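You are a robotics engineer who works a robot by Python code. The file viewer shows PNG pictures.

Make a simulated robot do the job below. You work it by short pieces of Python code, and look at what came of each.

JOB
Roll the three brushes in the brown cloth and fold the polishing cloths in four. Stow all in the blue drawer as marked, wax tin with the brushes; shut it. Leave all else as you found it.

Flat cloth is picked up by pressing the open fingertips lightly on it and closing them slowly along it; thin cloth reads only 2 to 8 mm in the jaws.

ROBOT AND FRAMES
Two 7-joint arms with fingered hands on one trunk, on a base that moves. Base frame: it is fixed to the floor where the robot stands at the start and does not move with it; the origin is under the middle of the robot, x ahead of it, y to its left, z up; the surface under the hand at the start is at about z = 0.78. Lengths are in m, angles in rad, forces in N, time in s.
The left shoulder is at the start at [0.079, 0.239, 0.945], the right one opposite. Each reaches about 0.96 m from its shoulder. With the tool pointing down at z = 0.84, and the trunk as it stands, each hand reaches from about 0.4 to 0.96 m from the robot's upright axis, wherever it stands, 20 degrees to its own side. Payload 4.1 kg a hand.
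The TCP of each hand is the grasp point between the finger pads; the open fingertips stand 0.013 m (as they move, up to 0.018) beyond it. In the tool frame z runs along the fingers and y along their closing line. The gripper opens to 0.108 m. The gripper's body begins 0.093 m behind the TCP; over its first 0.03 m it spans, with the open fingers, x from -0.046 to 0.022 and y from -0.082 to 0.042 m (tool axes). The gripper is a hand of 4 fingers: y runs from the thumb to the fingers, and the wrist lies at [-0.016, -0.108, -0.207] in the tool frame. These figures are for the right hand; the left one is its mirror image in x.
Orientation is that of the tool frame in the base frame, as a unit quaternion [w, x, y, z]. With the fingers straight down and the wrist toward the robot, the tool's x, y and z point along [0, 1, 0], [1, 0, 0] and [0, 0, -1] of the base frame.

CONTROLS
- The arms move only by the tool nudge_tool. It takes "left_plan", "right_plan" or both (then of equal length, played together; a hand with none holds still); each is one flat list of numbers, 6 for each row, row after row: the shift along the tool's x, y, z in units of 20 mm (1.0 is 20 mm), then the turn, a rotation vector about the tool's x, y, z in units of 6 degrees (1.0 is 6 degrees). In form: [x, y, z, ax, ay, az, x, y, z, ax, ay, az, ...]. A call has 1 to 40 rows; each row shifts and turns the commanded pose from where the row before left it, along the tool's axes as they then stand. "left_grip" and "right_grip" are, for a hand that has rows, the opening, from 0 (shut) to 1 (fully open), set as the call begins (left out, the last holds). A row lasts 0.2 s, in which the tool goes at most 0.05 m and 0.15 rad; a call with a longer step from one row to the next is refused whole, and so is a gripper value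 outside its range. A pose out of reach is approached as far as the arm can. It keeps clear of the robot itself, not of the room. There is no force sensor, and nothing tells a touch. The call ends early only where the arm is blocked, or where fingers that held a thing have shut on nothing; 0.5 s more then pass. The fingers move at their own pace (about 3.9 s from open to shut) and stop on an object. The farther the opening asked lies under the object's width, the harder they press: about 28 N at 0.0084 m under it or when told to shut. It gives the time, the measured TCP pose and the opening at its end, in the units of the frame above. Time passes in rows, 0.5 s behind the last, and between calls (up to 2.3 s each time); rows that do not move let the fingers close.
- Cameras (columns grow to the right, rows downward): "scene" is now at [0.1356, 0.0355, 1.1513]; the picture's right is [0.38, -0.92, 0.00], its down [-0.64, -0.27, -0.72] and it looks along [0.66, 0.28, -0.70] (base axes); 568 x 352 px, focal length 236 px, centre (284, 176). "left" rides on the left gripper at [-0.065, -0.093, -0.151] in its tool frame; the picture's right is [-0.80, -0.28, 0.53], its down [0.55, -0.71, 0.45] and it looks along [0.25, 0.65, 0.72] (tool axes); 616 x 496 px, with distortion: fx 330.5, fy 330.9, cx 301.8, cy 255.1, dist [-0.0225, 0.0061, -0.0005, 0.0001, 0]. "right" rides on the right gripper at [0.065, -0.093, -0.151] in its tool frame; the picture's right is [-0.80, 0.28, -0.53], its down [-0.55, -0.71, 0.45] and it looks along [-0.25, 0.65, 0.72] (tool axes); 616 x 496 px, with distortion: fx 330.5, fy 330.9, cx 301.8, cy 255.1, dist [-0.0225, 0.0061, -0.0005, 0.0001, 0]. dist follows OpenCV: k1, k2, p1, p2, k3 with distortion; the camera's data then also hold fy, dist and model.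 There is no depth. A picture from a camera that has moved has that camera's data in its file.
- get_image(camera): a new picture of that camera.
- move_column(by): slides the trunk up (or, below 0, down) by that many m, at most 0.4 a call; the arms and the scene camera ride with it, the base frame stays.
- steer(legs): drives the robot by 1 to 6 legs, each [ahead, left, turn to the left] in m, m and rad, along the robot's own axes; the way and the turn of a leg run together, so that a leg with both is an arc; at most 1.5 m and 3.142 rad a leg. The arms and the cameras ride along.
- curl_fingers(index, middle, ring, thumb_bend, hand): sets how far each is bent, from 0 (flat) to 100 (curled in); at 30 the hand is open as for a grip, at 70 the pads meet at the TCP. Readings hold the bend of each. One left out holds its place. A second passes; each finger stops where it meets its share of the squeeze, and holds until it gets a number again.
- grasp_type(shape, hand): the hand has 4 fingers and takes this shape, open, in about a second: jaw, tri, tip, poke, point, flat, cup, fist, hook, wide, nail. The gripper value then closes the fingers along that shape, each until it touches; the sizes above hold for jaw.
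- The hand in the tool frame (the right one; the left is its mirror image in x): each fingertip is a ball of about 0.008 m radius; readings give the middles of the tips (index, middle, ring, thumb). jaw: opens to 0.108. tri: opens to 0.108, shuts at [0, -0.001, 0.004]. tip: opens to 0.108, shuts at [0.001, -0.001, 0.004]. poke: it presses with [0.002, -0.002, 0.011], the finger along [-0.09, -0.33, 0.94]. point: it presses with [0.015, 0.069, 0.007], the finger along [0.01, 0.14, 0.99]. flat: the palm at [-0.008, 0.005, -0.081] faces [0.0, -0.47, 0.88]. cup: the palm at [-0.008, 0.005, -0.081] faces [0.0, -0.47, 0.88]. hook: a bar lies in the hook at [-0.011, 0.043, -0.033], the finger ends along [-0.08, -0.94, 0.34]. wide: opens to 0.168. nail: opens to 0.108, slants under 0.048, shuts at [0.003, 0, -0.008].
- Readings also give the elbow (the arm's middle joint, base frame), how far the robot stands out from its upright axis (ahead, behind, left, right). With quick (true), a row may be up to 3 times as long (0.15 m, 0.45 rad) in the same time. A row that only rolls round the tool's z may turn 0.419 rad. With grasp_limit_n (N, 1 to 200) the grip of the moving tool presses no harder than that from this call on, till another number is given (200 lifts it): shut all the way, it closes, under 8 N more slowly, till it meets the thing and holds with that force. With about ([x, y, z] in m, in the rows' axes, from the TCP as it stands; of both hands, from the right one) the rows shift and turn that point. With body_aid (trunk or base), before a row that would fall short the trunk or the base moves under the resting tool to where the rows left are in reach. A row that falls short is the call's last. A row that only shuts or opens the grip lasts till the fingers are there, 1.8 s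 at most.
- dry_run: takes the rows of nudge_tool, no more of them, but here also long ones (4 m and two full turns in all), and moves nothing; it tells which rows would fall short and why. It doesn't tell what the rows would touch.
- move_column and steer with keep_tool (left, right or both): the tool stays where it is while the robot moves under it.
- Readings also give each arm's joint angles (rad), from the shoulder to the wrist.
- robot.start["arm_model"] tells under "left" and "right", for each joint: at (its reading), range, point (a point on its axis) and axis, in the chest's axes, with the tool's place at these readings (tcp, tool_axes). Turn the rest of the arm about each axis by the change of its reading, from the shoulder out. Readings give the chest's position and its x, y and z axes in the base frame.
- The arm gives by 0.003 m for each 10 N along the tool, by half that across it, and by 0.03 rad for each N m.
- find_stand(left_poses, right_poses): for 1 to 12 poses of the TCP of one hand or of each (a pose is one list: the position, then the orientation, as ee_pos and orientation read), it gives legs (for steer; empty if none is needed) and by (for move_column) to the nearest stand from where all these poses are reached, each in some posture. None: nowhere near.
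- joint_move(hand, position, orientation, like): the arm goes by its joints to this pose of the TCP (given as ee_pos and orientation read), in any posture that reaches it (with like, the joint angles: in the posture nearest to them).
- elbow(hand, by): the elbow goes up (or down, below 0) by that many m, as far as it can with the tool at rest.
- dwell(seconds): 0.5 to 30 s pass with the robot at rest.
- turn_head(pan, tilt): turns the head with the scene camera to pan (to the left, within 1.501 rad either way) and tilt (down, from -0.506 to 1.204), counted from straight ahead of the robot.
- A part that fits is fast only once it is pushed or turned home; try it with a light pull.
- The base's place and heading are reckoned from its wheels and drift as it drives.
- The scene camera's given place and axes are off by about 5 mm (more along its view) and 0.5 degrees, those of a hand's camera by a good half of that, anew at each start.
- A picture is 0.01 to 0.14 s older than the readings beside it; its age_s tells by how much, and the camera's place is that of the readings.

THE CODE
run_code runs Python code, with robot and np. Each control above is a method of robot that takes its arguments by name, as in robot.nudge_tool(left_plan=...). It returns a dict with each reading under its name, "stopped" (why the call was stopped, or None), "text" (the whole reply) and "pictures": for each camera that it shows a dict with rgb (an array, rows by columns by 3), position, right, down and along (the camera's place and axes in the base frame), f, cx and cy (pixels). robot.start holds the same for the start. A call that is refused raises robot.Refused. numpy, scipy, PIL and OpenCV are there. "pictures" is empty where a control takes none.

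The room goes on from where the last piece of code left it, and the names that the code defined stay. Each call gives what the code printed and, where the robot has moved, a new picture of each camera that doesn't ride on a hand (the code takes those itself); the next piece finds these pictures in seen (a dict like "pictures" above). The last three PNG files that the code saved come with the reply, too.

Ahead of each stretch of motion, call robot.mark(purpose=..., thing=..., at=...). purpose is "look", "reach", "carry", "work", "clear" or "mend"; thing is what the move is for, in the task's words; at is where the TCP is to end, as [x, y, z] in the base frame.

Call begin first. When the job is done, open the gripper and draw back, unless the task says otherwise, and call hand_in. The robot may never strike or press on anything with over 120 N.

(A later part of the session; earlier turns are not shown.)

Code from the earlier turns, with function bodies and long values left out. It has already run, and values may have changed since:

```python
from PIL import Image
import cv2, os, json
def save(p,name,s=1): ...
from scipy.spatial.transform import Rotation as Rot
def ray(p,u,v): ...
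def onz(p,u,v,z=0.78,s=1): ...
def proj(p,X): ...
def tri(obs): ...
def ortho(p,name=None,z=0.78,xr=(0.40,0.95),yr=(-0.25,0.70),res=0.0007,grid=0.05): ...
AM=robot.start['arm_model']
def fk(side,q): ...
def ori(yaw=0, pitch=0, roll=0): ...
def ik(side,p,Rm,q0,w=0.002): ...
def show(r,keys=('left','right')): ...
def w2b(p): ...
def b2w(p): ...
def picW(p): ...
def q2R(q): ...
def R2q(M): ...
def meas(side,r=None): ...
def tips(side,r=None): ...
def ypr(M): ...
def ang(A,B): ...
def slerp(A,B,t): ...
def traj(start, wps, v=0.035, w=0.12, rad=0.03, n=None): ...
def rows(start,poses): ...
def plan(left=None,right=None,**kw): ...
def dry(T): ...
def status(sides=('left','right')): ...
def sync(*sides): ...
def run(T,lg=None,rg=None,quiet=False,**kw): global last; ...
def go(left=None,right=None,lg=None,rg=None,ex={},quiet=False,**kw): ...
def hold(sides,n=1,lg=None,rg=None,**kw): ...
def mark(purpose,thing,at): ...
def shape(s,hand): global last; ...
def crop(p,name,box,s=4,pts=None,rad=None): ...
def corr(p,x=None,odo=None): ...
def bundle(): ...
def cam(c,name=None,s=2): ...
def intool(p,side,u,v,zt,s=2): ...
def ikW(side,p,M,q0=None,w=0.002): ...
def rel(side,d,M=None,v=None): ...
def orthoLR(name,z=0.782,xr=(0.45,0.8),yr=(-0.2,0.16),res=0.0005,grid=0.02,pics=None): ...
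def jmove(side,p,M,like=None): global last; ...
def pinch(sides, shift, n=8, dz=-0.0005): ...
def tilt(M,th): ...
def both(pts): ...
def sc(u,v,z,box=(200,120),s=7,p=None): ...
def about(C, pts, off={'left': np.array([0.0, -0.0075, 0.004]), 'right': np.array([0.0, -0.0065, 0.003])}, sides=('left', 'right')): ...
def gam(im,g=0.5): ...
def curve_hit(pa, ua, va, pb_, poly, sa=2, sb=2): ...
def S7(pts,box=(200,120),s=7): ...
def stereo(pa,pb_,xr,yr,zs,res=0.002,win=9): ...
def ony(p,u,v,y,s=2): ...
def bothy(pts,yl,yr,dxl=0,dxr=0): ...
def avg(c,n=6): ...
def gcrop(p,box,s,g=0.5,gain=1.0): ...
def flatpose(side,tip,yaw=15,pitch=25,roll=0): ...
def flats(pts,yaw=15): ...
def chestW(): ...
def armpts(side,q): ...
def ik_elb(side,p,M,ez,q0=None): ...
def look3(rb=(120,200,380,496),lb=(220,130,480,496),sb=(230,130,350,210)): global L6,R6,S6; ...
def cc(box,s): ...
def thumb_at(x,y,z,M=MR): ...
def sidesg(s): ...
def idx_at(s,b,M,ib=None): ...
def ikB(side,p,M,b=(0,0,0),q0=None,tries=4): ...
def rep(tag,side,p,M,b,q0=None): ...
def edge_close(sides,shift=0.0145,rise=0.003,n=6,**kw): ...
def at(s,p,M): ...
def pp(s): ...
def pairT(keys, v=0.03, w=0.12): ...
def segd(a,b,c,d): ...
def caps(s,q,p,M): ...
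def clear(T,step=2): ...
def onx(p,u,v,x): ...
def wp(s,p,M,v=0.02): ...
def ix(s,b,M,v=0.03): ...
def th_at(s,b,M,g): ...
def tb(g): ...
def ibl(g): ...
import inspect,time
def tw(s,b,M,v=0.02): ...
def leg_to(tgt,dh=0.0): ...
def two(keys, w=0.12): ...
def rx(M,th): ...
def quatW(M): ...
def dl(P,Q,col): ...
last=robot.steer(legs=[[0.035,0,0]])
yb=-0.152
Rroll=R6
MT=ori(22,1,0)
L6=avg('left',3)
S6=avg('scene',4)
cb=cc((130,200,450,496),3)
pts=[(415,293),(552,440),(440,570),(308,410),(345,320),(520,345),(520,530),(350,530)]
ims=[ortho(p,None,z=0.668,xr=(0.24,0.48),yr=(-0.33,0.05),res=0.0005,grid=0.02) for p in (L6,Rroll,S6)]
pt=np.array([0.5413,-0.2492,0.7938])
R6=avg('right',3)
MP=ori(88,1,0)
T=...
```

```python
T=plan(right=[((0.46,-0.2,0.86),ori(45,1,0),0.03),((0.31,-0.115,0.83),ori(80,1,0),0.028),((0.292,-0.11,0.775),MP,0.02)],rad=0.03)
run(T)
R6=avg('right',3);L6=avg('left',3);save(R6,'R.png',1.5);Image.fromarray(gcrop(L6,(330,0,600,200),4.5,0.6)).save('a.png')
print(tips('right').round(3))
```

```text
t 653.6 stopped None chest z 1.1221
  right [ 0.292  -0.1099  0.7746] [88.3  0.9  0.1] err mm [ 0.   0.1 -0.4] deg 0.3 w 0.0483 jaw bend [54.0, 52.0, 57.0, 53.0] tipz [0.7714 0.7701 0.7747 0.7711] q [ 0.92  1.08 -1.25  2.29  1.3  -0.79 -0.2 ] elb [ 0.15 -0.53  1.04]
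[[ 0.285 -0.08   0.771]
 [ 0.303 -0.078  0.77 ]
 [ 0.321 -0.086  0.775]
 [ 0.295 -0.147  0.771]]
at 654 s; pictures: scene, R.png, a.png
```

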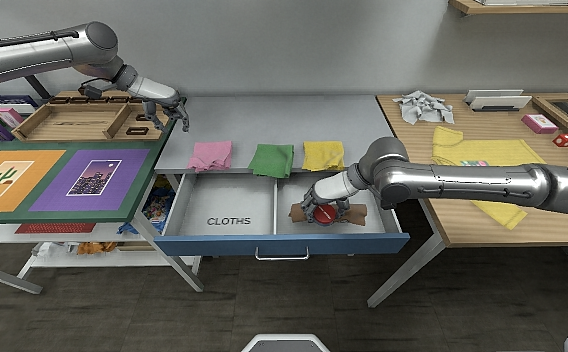

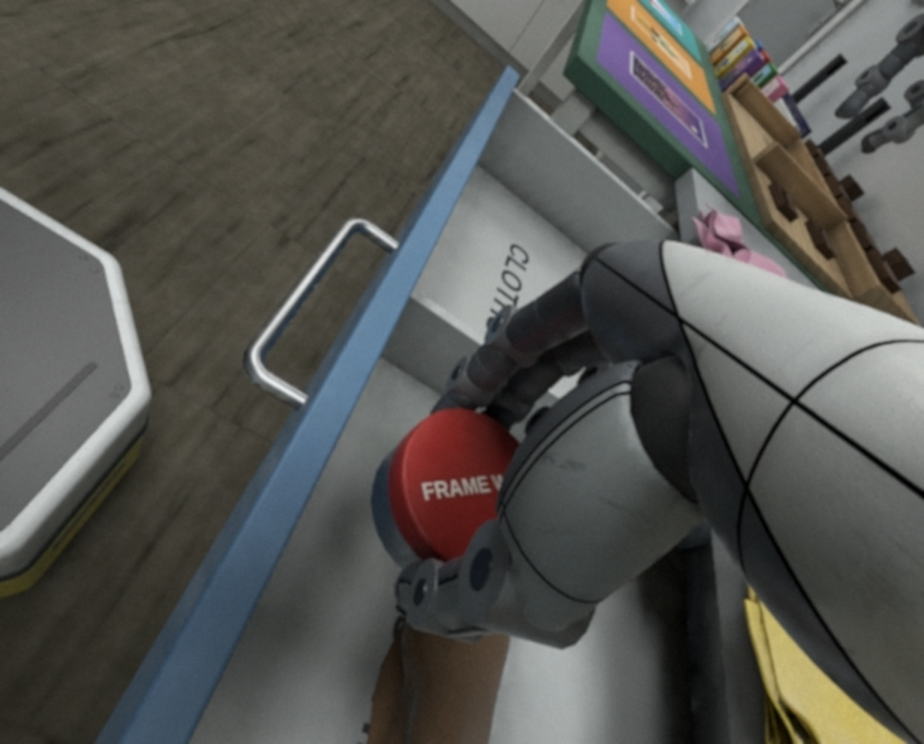

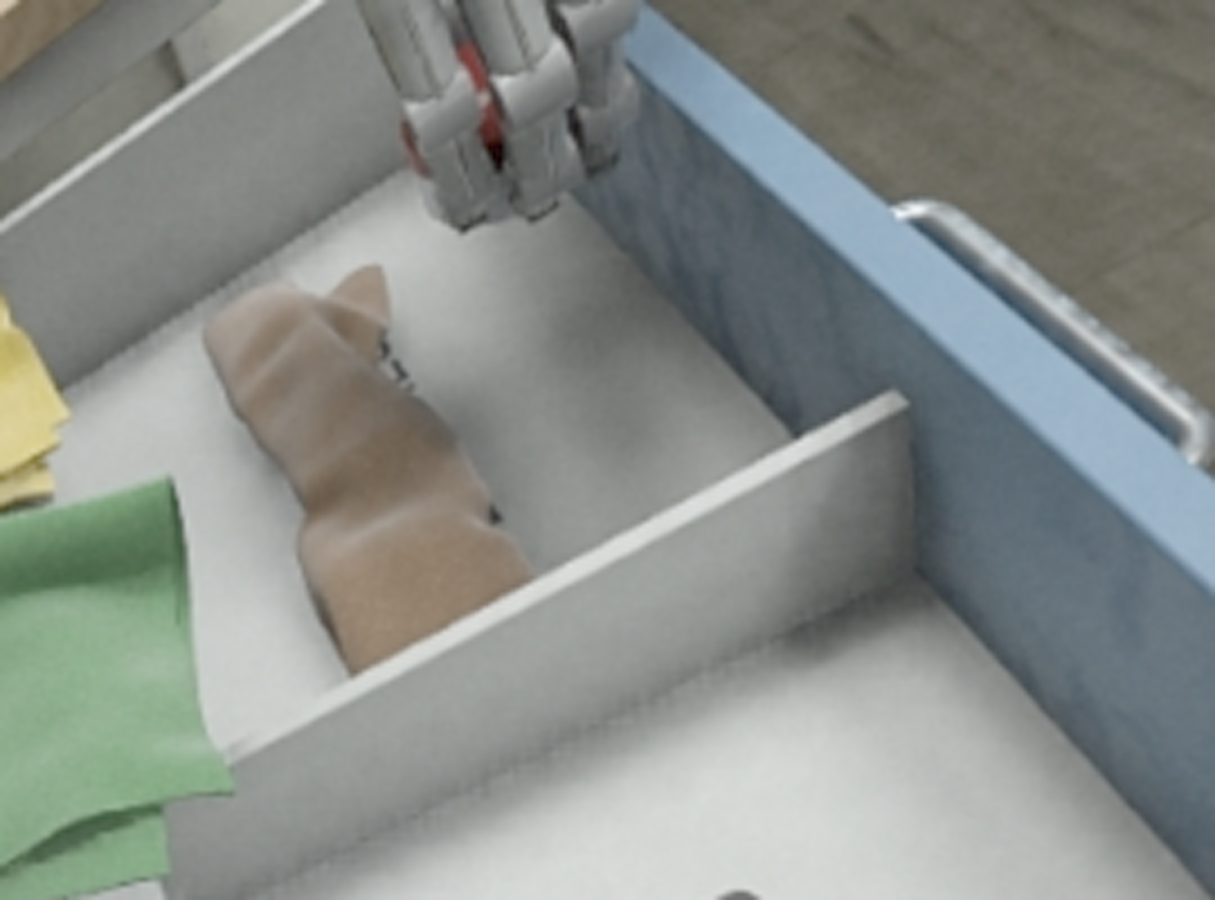

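```python
fr=[onz(R6,u,v,0.75,1.5).round(4) for u,v in [(302,520),(410,295),(195,735)]];print(fr)
assert max(f[0] for f in fr)<0.263
T=plan(right=[((0.293,-0.11,0.70),MP,0.018),((0.293,-0.11,0.6752),MP,0.006)],rad=0.005)
run(T);print(tips('right').round(4))
R6=avg('right',2);Image.fromarray(gcrop(R6,(130,200,450,496),3,0.6)).save('b.png')
```

```text
[array([ 0.2543, -0.1371,  0.75  ]), array([ 0.2525, -0.0124,  0.75  ]), array([ 0.2542, -0.1995,  0.75  ])]
t 655.9 stopped None chest z 1.1221
  right [ 0.2926 -0.1106  0.6749] [88.2  0.9  0.1] err mm [-0.4 -0.6 -0.3] deg 0.2 w 0.0486 jaw bend [55.0, 52.0, 57.0, 53.0] tipz [0.6711 0.6704 0.675  0.6714] q [ 0.79  0.97 -1.32  2.12  1.17 -0.71 -0.3 ] elb [ 0.14 -0.51  0.98]
[[ 0.2851 -0.0816  0.6711]
 [ 0.304  -0.0786  0.6704]
 [ 0.3215 -0.0867  0.675 ]
 [ 0.2957 -0.1481  0.6714]]
at 656 s; pictures: scene, b.png
```

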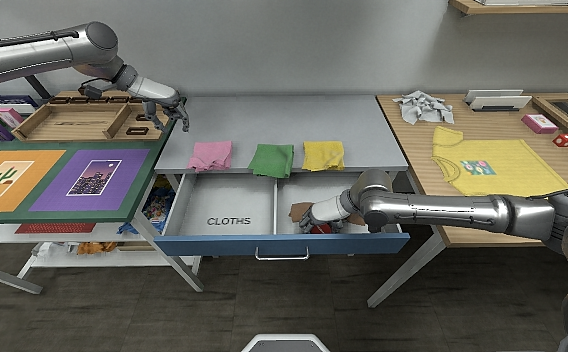

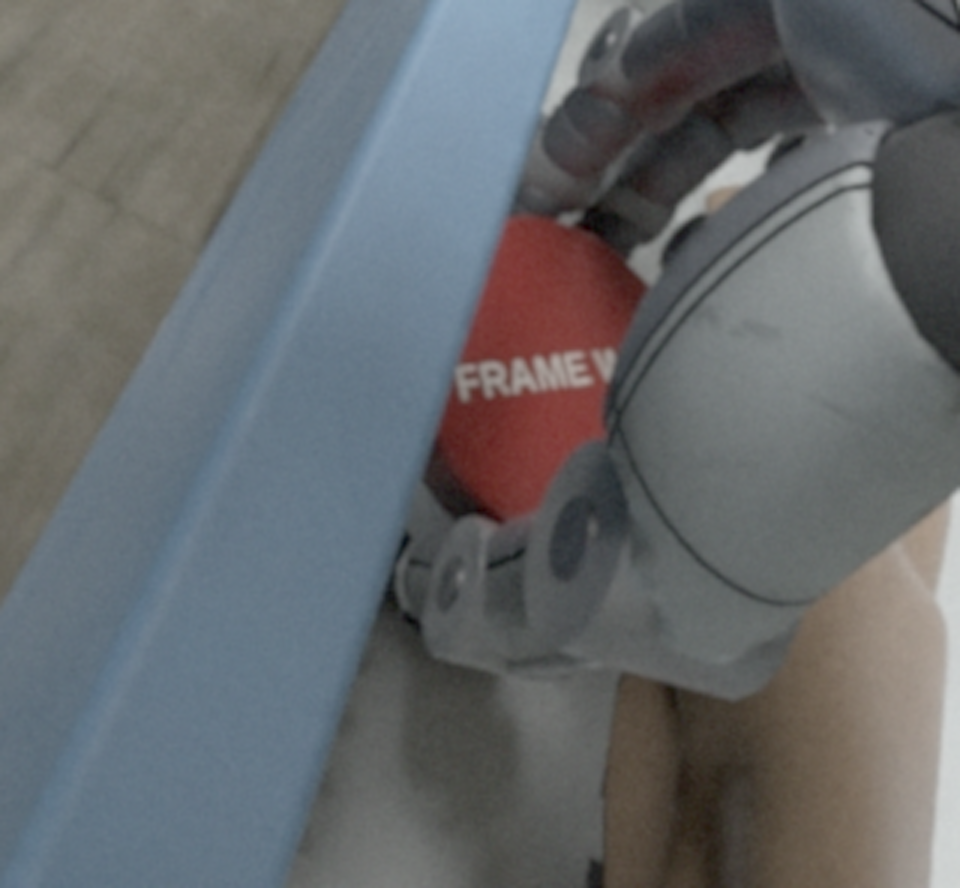

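```python
mark('clear','wax tin',(0.293,-0.11,0.80))
T=plan(right=[((0.293,-0.11,0.674),MP,0.001)],n=2);T['right']+=[T['right'][-1]]*3
run(T,rg=0.66,grasp_limit_n=200,quiet=True)
run(plan(right=[((0.293,-0.11,0.70),MP,0.01),((0.295,-0.113,0.785),MP,0.025)],rad=0.005))
R6=avg('right',2);L6=avg('left',3);Image.fromarray(gcrop(L6,(330,0,600,200),4.5,0.6)).save('a.png')
def view(side,p,M):
    sg=1 if side=='right' else -1
    q=dict(R6 if side=='right' else L6);q['position']=np.array(p)+M@np.array([0.065*sg,-0.093,-0.151])
    q['right']=M@np.array([-0.8,0.28*sg,-0.53*sg]);q['down']=M@np.array([-0.55*sg,-0.71,0.45]);q['along']=M@np.array([-0.25*sg,0.65,0.72]);return q
for p,M in [((0.42,-0.30,0.88),ori(70,0)),((0.45,-0.30,0.88),ori(65,10)),((0.47,-0.30,0.86),ori(60,15))]:
    print(proj(view('right',p,M),np.array([[0.46,0.24,0.78],[0.46,0.05,0.78],[0.46,-0.125,0.78],[0.33,0.24,0.67],[0.33,0.1,0.67],[0.44,0.1,0.67]])).round())
print(last['left_fingertips'])
```

```text
t 660.0 stopped None chest z 1.1222
  right [ 0.2945 -0.1134  0.7848] [88.2  0.9 -0. ] err mm [-0.5 -0.4 -0.2] deg 0.2 w 0.0717 jaw bend [44.0, 43.0, 44.0, 43.0] tipz [0.7827 0.7806 0.7853 0.7805] q [ 0.94  1.09 -1.24  2.3   1.33 -0.8  -0.2 ] elb [ 0.15 -0.53  1.05]
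[[286.  39.]
 [284. 108.]
 [281. 205.]
 [191.  54.]
 [176. 103.]
 [242. 134.]]
[[219.  63.]
 [222. 124.]
 [226. 215.]
 [121.  80.]
 [106. 125.]
 [181. 155.]]
[[173.  53.]
 [181. 113.]
 [193. 205.]
 [ 64.  72.]
 [ 49. 119.]
 [138. 151.]]
[[-0.0006, 0.0266, 0.0035], [0.0096, -0.0036, -0.0507], [0.027, -0.0083, -0.06], [0.0017, -0.0263, 0.0029]]
at 660 s; pictures: scene, a.png
```

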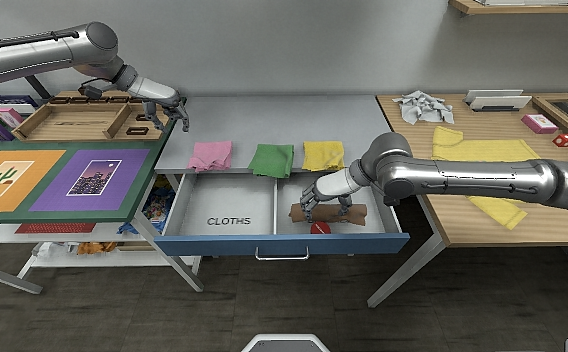

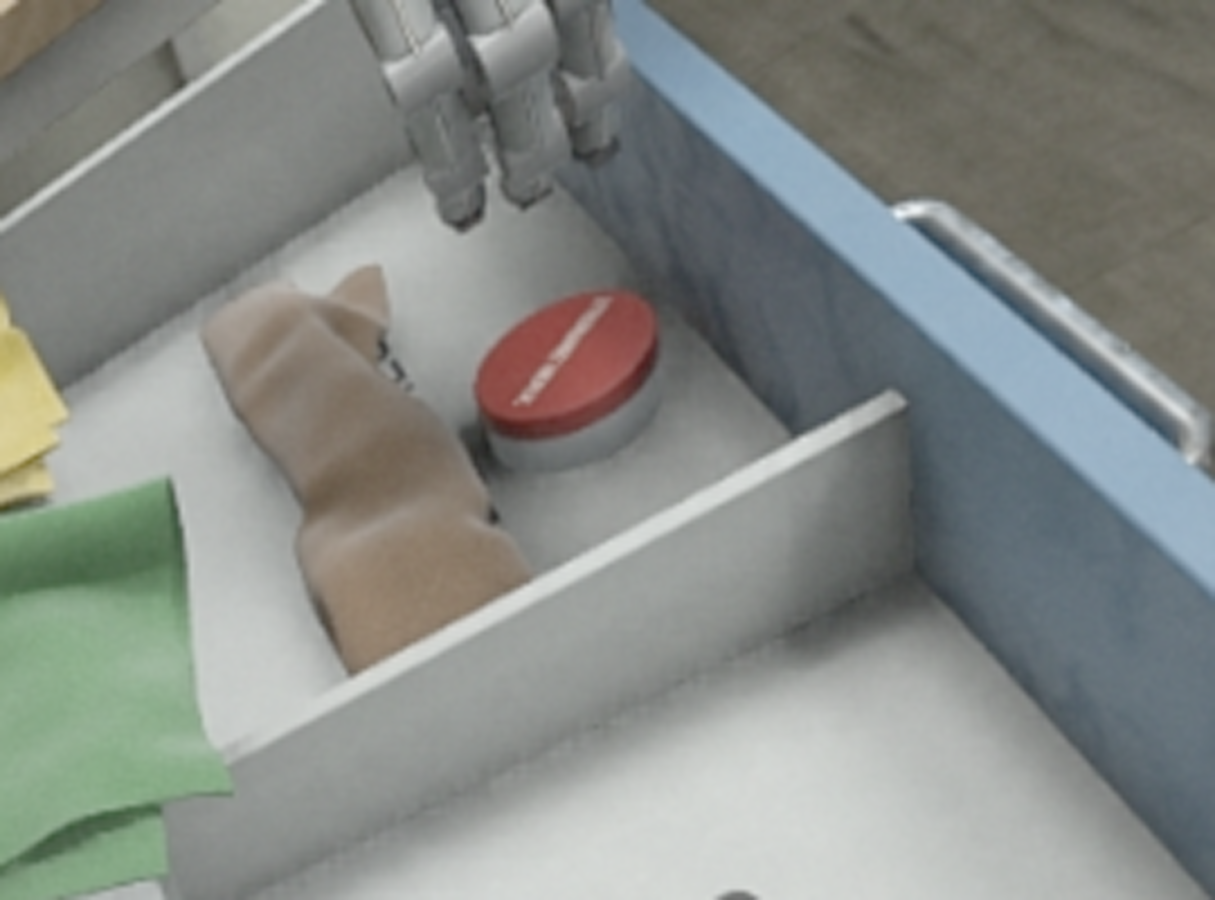

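```python
def ixg(s,b,M,g,v=0.02): return (np.array(b,float)-M@np.array([0,0.0085+0.052*g,0.004]),M,v)
def thg(s,b,M,g,v=0.02): return (th_at(s,b,M,g),M,v)
MK=ori(-4,43);g=0.5;yp=0.238
T=plan(left=[((0.44,0.27,0.88),ori(-45,12),0.03),ixg('left',(0.445,yp,0.828),MK,g,0.025)],right=[((0.36,-0.2,0.87),ori(78,4)),((0.45,-0.30,0.88),ori(65,10))],rad=0.04)
dry(T);clear(T,4)
mark('reach','pink polishing cloth',T['left'][-1][0]);run(T,lg=g)
L6=avg('left',4);R6=avg('right',3);S6=avg('scene',3)
Image.fromarray(gcrop(L6,(200,200,500,450),4,0.7)).save('a.png');save(R6,'R.png',1.5)
```

```text
DRY 13 rows: every row is in reach
left fingertips at the last pose, as now bent (base frame): [[0.507, 0.476, 0.822], [0.446, 0.485, 0.841], [0.437, 0.502, 0.845], [0.466, 0.477, 0.786]]
right fingertips at the last pose, as now bent (base frame): [[0.567, -0.017, 0.883], [0.585, -0.022, 0.882], [0.602, -0.03, 0.887], [0.551, -0.102, 0.869]]
0 gap 0.334 upper-upper err 0.0 0.0 elb [0.14 0.54 1.1 ] [ 0.13 -0.53  1.  ]
4 gap 0.336 upper-upper err 0.0 0.0 elb [0.07 0.57 1.05] [ 0.11 -0.56  1.04]
8 gap 0.336 upper-upper err 0.0 0.0 elb [0.03 0.59 1.03] [ 0.09 -0.57  1.05]
12 gap 0.337 upper-upper err 0.0 0.0 elb [-0.06  0.48  0.83] [ 0.09 -0.57  1.03]
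12 gap 0.337 upper-upper err 0.0 0.0 elb [-0.06  0.48  0.83] [ 0.09 -0.57  1.03]
t 663.8 stopped None chest z 1.1197
  left [0.4182 0.2403 0.8065] [-4.4 42.9  0.3] err mm [ 1.1  0.3 -0.9] deg 0.3 w 0.0528 tip bend [50.0, 93.0, 95.0, 51.0] tipz [0.8272 0.8412 0.8449 0.7808] q [ 0.11  0.85 -0.72  2.09 -0.67 -0.82  1.44] elb [-0.04  0.51  0.86]
  right [ 0.4501 -0.3008  0.8795] [65.2 10.2  0.1] err mm [ 0.1 -0.8 -0.5] deg 0.3 w 0.0717 jaw bend [44.0, 43.0, 44.0, 43.0] tipz [0.8844 0.8825 0.8869 0.8681] q [ 0.96  1.36 -0.98  1.86  2.   -0.77 -0.65] elb [ 0.09 -0.58  1.12]
at 664 s; pictures: scene, a.png, R.png
```

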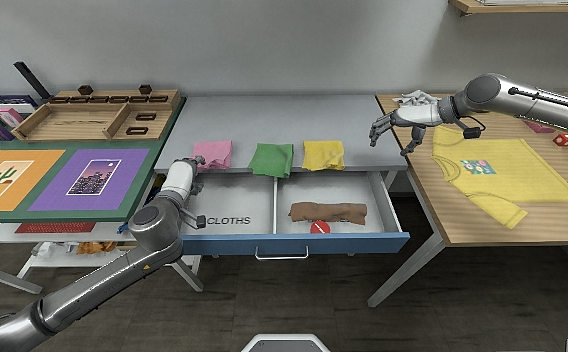

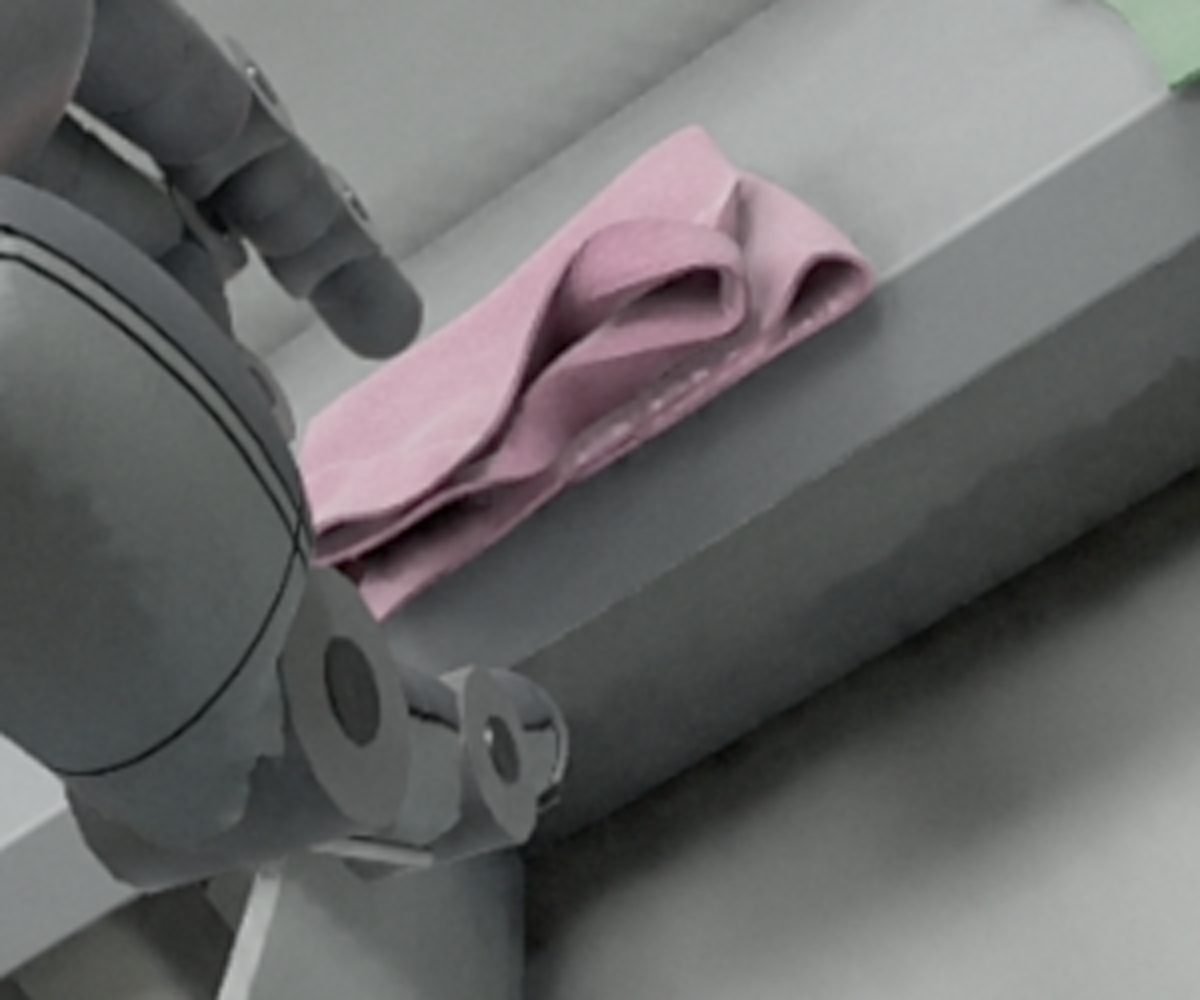

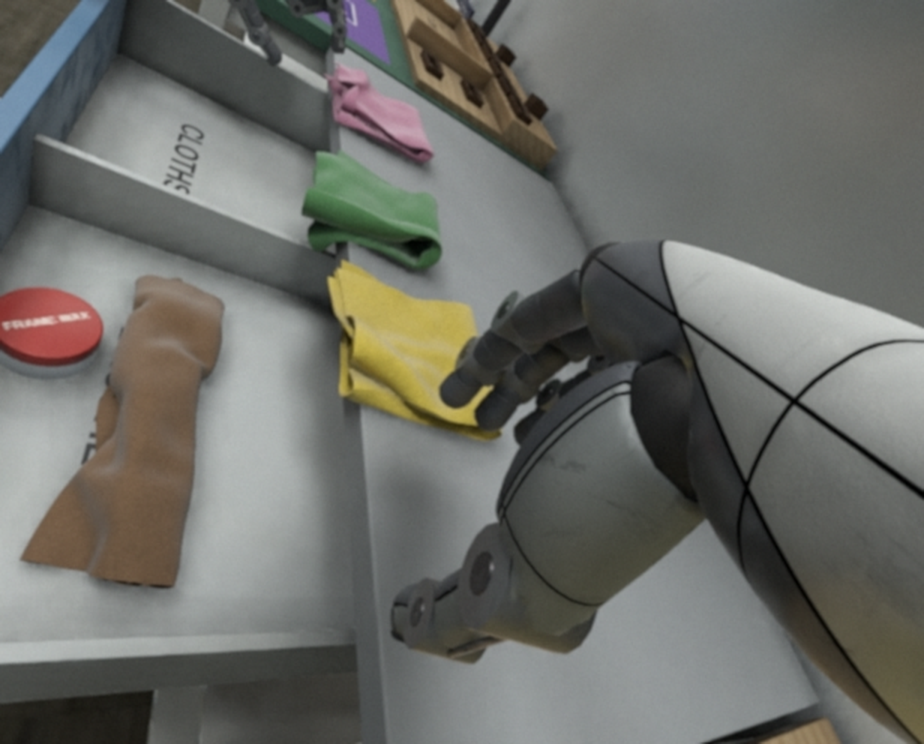

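```python
T=plan(left=[ixg('left',(0.47,yp,0.818),MK,g,0.015),ixg('left',(0.505,yp,0.810),MK,g,0.015),ixg('left',(0.506,yp,0.7905),MK,g,0.006)],rad=0.006)
dry(T);run(T);print(tips('left')[[0,3]].round(4))
mark('work','pink polishing cloth',ixg('left',(0.478,yp,0.7905),MK,g)[0])
run(plan(left=[ixg('left',(0.478,yp,0.7905),MK,g,0.006)]));print(tips('left')[[0,3]].round(4))
L6=avg('left',4);R6=avg('right',3);S6=avg('scene',3)
Image.fromarray(gcrop(L6,(220,200,500,450),4,0.7)).save('a.png');Image.fromarray(gcrop(R6,(150,0,330,140),6,0.7)).save('b.png')
```

```text
DRY 8 rows: every row is in reach
left fingertips at the last pose, as now bent (base frame): [[0.573, 0.481, 0.79], [0.507, 0.49, 0.804], [0.498, 0.507, 0.808], [0.521, 0.483, 0.743]]
t 665.9 stopped None chest z 1.1232
  left [0.4789 0.2383 0.7762] [-4.5 43.5  0.4] err mm [ 0.8 -1.7  6.3] deg 0.6 w 0.0528 tip bend [50.0, 93.0, 95.0, 51.0] tipz [0.7972 0.8105 0.8141 0.7503] q [ 0.2   0.74 -0.7   1.83 -0.72 -0.67  1.5 ] elb [-0.    0.48  0.84]
[[0.5069 0.2364 0.7972]
 [0.4564 0.2431 0.7503]]
t 667.2 stopped None chest z 1.1223
  left [0.4537 0.2395 0.7765] [-4.4 43.6  0.3] err mm [ 3.6 -0.5  6.6] deg 0.6 w 0.0528 tip bend [50.0, 93.0, 95.0, 51.0] tipz [0.7975 0.8108 0.8144 0.7506] q [ 0.14  0.76 -0.69  1.91 -0.74 -0.7   1.49] elb [-0.03  0.48  0.84]
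[[0.4817 0.2376 0.7975]
 [0.4312 0.2442 0.7506]]
at 667 s; pictures: scene, a.png, b.png
```

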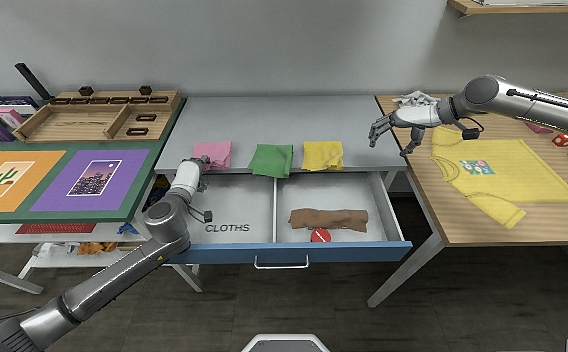

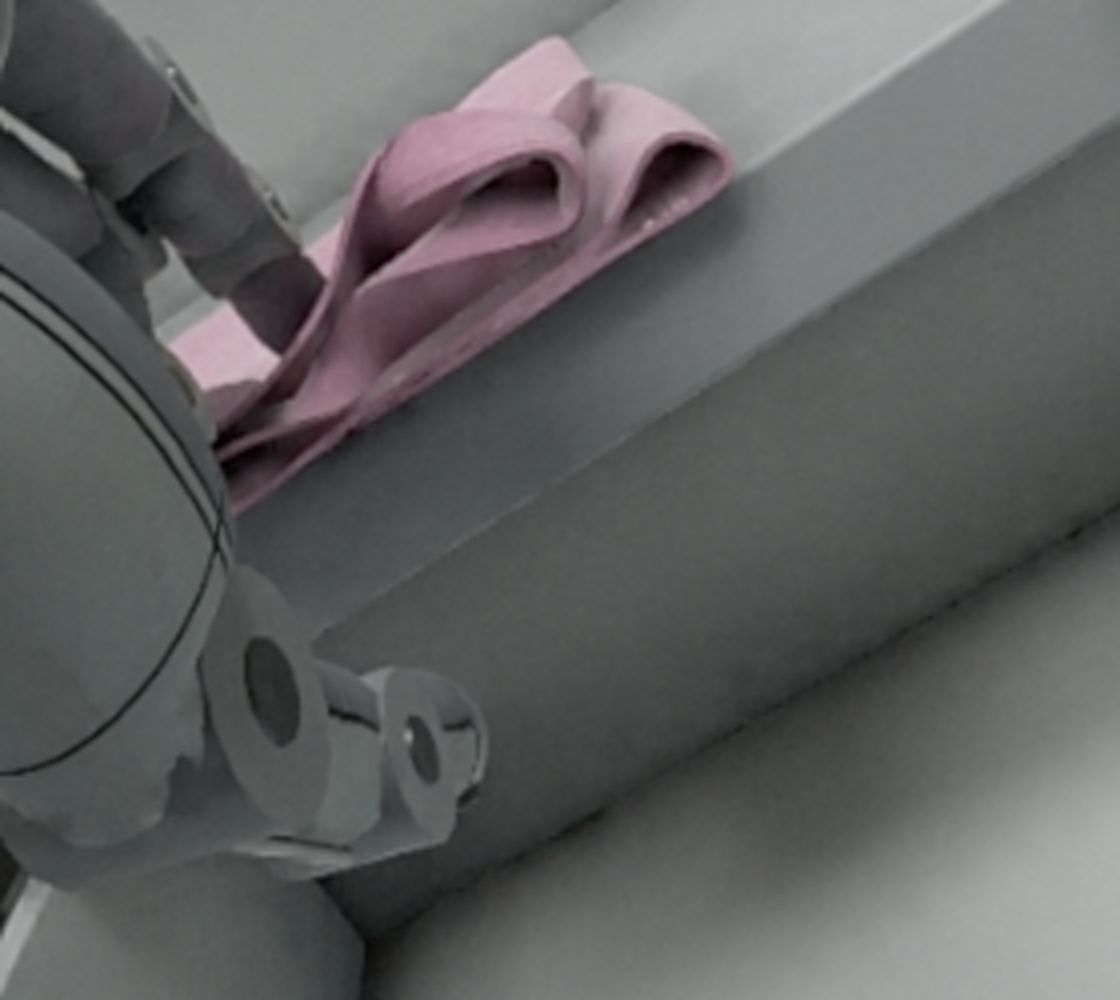

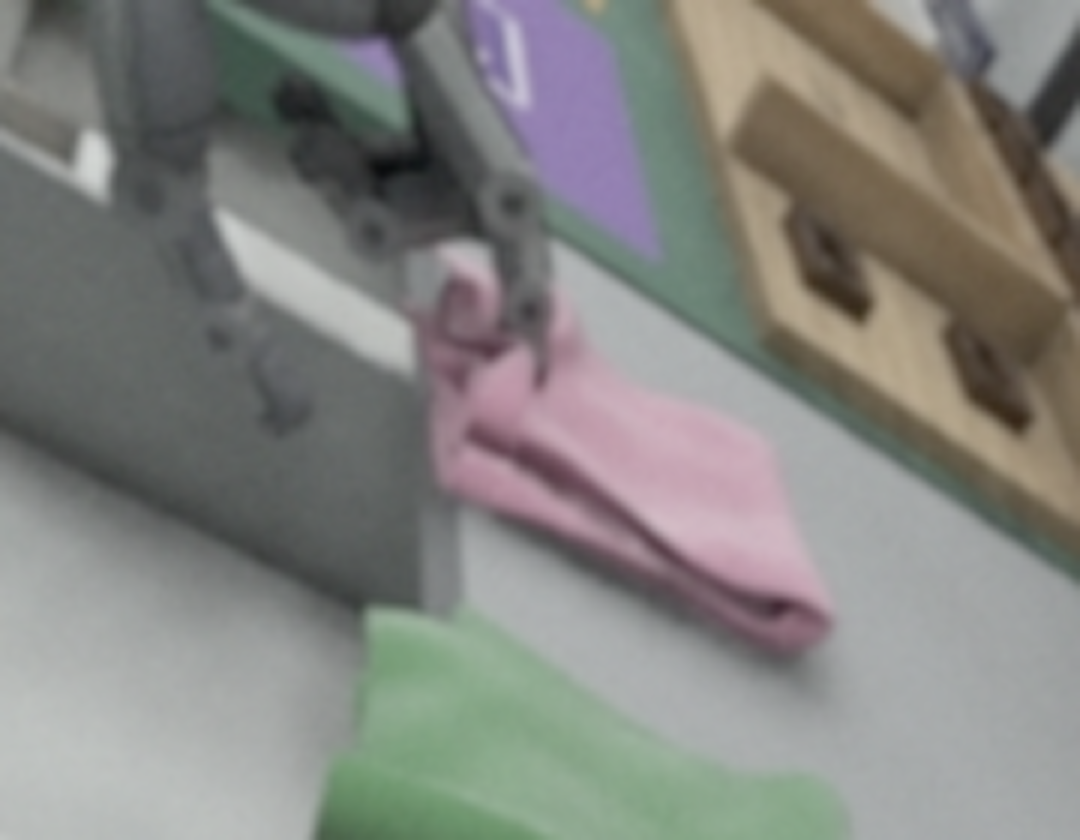

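```python
Image.fromarray(gcrop(S6,(110,140,260,290),7,0.8)).save('c0.png')
MK=ori(-4,34)
mark('mend','pink polishing cloth',ixg('left',(0.508,yp,0.7905),MK,g)[0])
T=plan(left=[ixg('left',(0.482,yp,0.806),ori(-4,41),g,0.008),ixg('left',(0.497,yp,0.815),ori(-4,36),g,0.01),ixg('left',(0.508,yp,0.806),MK,g,0.008)],rad=0.006)
dry(T);run(T);print(tips('left')[[0,3]].round(4))
L6=avg('left',3);R6=avg('right',3);S6=avg('scene',4)
Image.fromarray(gcrop(S6,(110,140,260,290),7,0.8)).save('c.png');Image.fromarray(gcrop(L6,(220,200,500,450),4,0.7)).save('a.png')
print('front inner',[onz(R6,u,v,0.75,1.5).round(3) for u,v in [(2,130),(60,62)]])
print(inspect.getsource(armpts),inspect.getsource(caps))
```

```text
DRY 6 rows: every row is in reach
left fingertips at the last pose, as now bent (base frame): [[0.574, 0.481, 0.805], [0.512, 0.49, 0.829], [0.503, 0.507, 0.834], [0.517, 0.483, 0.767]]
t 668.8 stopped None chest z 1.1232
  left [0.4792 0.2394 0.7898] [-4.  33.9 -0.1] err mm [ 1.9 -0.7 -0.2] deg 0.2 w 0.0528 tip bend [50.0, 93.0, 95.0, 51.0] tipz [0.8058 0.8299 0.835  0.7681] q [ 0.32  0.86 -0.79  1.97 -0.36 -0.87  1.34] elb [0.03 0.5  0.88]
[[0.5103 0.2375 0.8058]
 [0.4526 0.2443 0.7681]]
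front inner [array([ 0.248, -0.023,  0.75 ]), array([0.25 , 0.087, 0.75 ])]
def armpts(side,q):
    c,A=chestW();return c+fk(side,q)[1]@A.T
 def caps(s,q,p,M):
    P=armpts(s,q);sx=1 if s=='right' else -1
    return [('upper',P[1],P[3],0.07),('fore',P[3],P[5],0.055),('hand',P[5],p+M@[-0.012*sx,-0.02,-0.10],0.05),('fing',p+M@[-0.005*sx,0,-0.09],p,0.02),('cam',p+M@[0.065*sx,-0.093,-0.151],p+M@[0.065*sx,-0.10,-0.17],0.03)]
at 669 s; pictures: scene, c0.png, c.png, a.png
```

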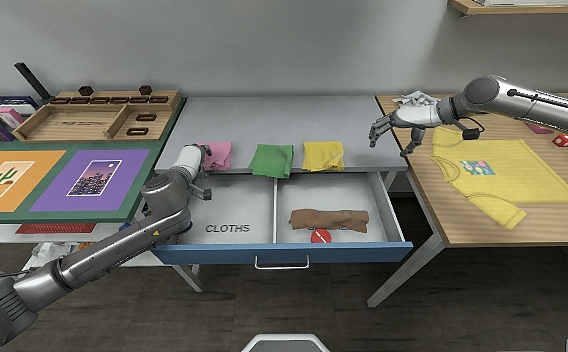

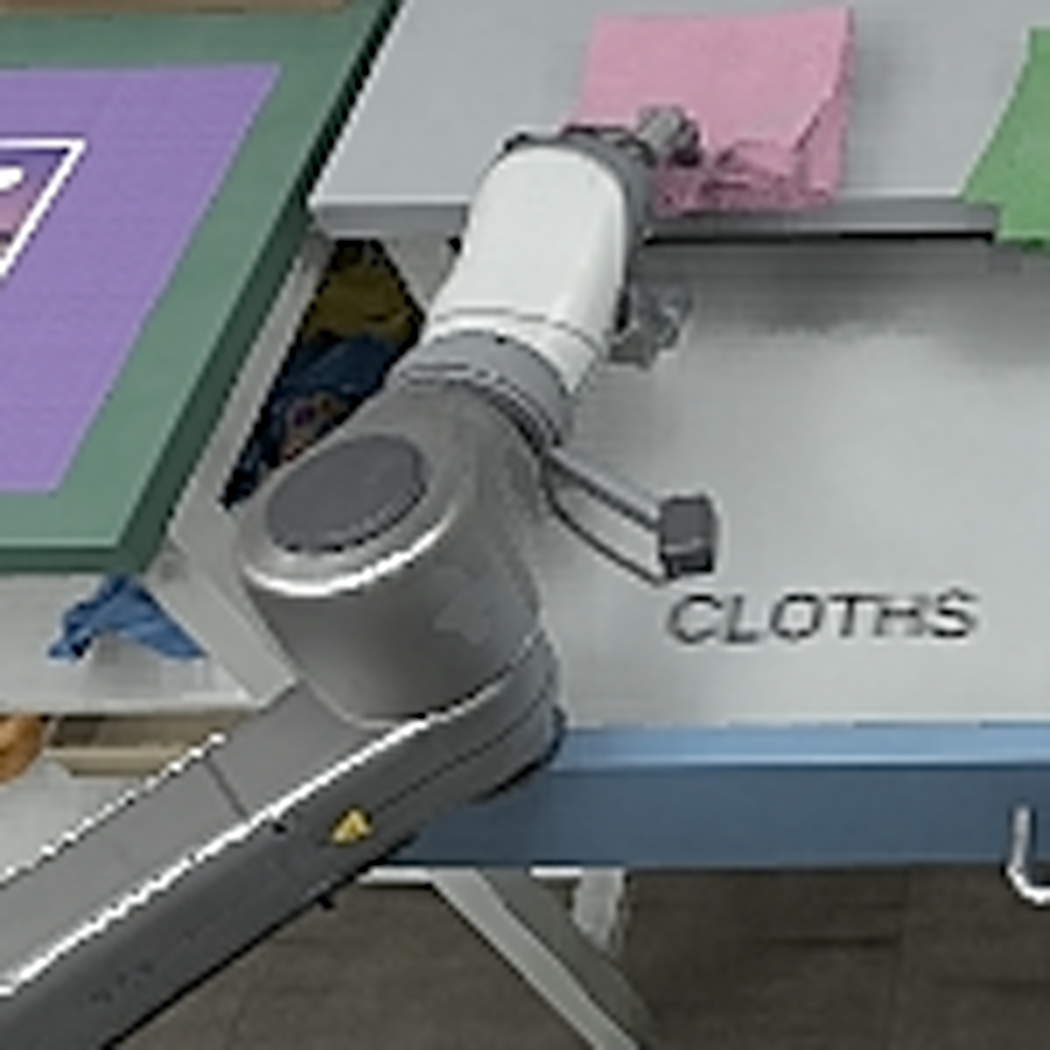

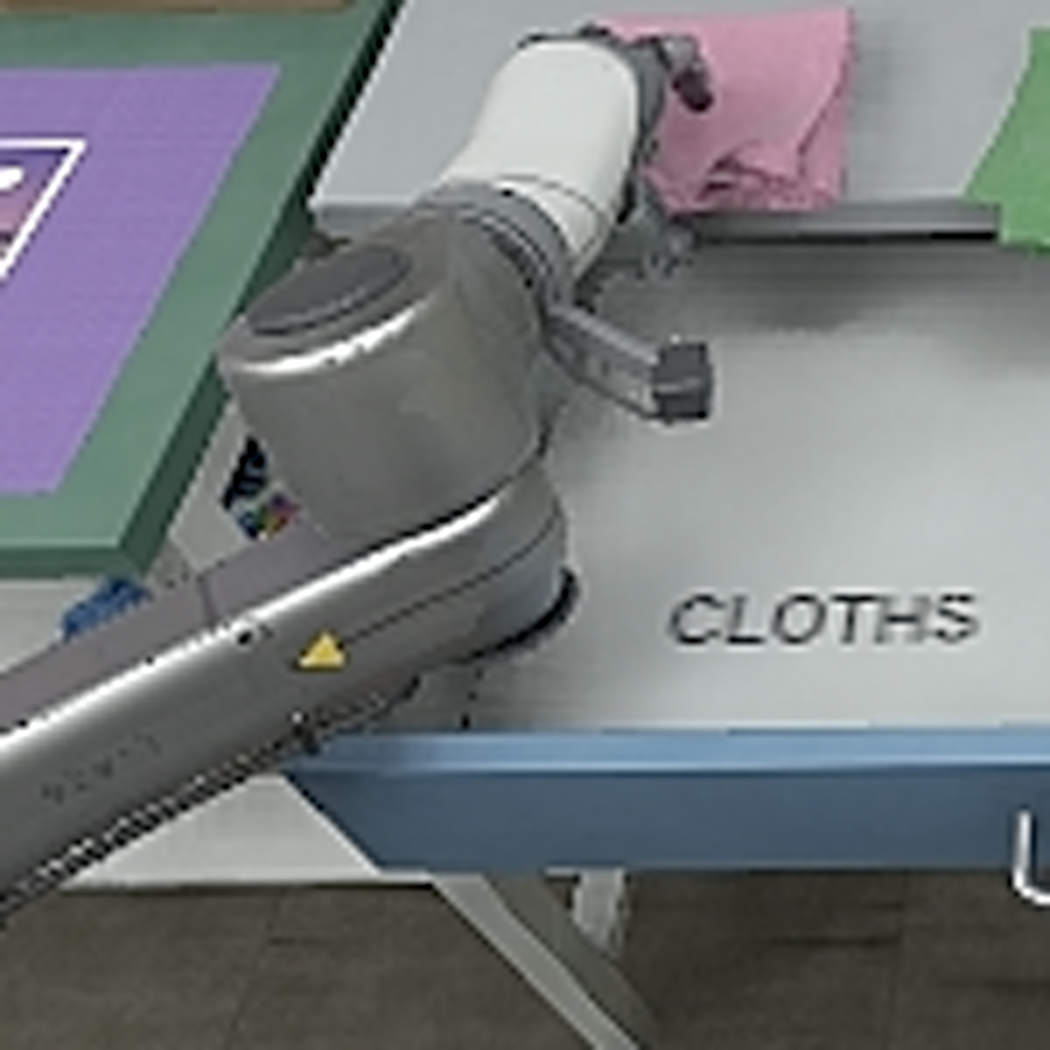

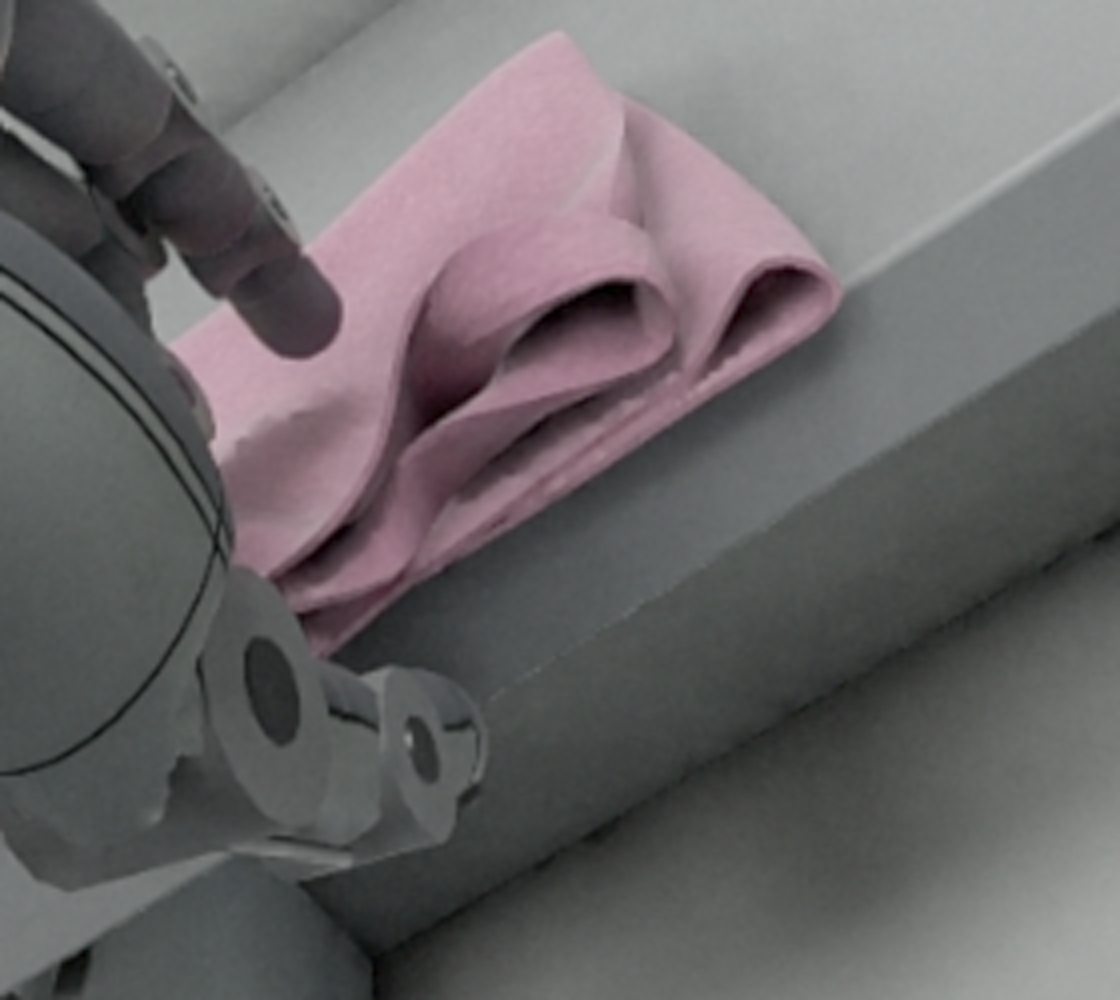

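```python
cs=cc((110,140,260,290),7)
S6f=avg('scene',4)
print('front top inner/outer',[onz(S6f,u,v,0.75).round(3) for u,v in [(300,243.2),(300,249.5)]])
L6=avg('left',3);R6=avg('right',4);save(R6,'R.png',1.5)
```

```text
front top inner/outer [array([ 0.225, -0.044,  0.75 ]), array([ 0.207, -0.043,  0.75 ])]
at 669 s; pictures: R.png
```

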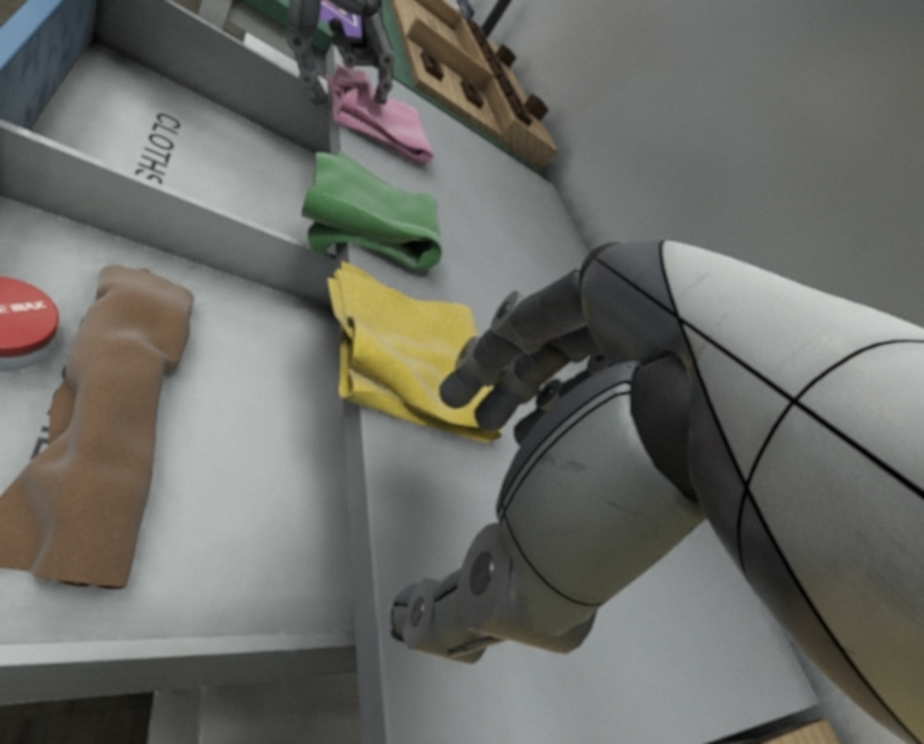

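```python
def ax6(side,q):
    m=AM[side];T=np.eye(3)
    for i in range(5):
        a=np.array(m['axis'][i]);T=T@Rot.from_rotvec(a/np.linalg.norm(a)*(q[i]-m['at'][i])).as_matrix()
    c,A=chestW();a=np.array(m['axis'][5]);return A@T@(a/np.linalg.norm(a))
qc=np.array([0.14,0.76,-0.69,1.91,-0.74,-0.7,1.49]);P=armpts('left',qc);a=ax6('left',qc);print(P[3:].round(3),a.round(2))
SG=-np.sign(a[2]);RP=0.042
LP=(P[5][2]-0.752-RP*np.sqrt(1-a[2]**2))/abs(a[2]);print('plate length',LP)
def plate(side,q):
    P=armpts(side,q);a=ax6(side,q)*SG
    if side=='right': a=a*SGR
    c=P[5]+a*LP;d=np.array([0,0,-1.0]);d=d-a*(a@d);n=np.linalg.norm(d)
    return c+RP*d/max(n,1e-6)
qr=np.array([0.8,0.17,-1.56,1.5,-0.87,-1.49,1.83]);print(ax6('right',qr).round(2));SGR=1 if ax6('right',qr)[2]*SG<0 else -1
def wr(T,side='left',step=2):
    q=np.array(last[side+'_joint angles'])
    for i,(p,M) in enumerate(T[side]):
        q,e,m=ikW(side,p,M,q)
        if i%step==0 or i==len(T[side])-1: print(i,'tcp',p.round(3),'plate',plate(side,q).round(3),'elb',armpts(side,q)[3].round(2),'err %.1f'%(e*1e3))
print('now',plate('left',np.array(last['left_joint angles'])).round(3),'contact',plate('left',qc).round(3))
T=plan(left=[ixg('left',(0.508,yp,0.7915),MK,g,0.006),ixg('left',(0.479,yp,0.7915),MK,g,0.006)],rad=0);wr(T)
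```

```text
[[-0.027  0.481  0.84 ]
 [ 0.061  0.423  0.807]
 [ 0.233  0.271  0.854]
 [ 0.287  0.267  0.845]] [-0.17 -0.07 -0.98]
plate length 0.09569223653938759
[-0.1   0.24  0.97]
now [0.274 0.27  0.799] contact [0.255 0.28  0.752]
0 tcp [0.477 0.24  0.785] plate [0.265 0.26  0.792] elb [0.01 0.47 0.84] err 0.0
2 tcp [0.475 0.24  0.776] plate [0.262 0.257 0.783] elb [-0.    0.46  0.83] err 0.0
4 tcp [0.465 0.24  0.776] plate [0.252 0.259 0.783] elb [-0.01  0.46  0.83] err 0.0
6 tcp [0.454 0.24  0.776] plate [0.242 0.261 0.783] elb [-0.02  0.47  0.83] err 0.0
7 tcp [0.448 0.24  0.776] plate [0.237 0.262 0.783] elb [-0.02  0.47  0.83] err 0.0
at 669 s; pictures: none, as the robot has not moved
```

```python
run(plan(left=[ixg('left',(0.507,yp,0.7903),MK,g,0.005)]));print(tips('left')[[0,3]].round(4))
mark('work','pink polishing cloth',ixg('left',(0.478,yp,0.7905),MK,g)[0])
run(plan(left=[ixg('left',(0.477,yp,0.7903),MK,g,0.006)]));print(tips('left')[[0,3]].round(4))
L6=avg('left',4);R6=avg('right',3);S6=avg('scene',3)
Image.fromarray(gcrop(L6,(220,200,500,450),4,0.7)).save('a.png');Image.fromarray(gcrop(R6,(150,0,330,140),6,0.7)).save('b.png')
```

```text
t 669.9 stopped None chest z 1.1232
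  left [0.4777 0.2396 0.7743] [-3.9 34.  -0.1] err mm [ 1.4 -0.6 -0. ] deg 0.1 w 0.0531 tip bend [49.0, 93.0, 95.0, 51.0] tipz [0.7905 0.8143 0.8193 0.7525] q [ 0.3   0.83 -0.79  1.94 -0.4  -0.83  1.35] elb [0.02 0.5  0.87]
[[0.5089 0.2375 0.7905]
 [0.4512 0.2444 0.7525]]
t 671.5 stopped None chest z 1.123
  left [0.4473 0.2399 0.7736] [-4. 34. -0.] err mm [ 1.1 -0.2 -0.7] deg 0.0 w 0.0557 tip bend [50.0, 93.0, 95.0, 49.0] tipz [0.7896 0.8136 0.8187 0.7518] q [ 0.23  0.85 -0.79  2.01 -0.44 -0.86  1.36] elb [0.   0.51 0.87]
[[0.477  0.2378 0.7896]
 [0.4208 0.2448 0.7518]]
at 672 s; pictures: scene, a.png, b.png
```

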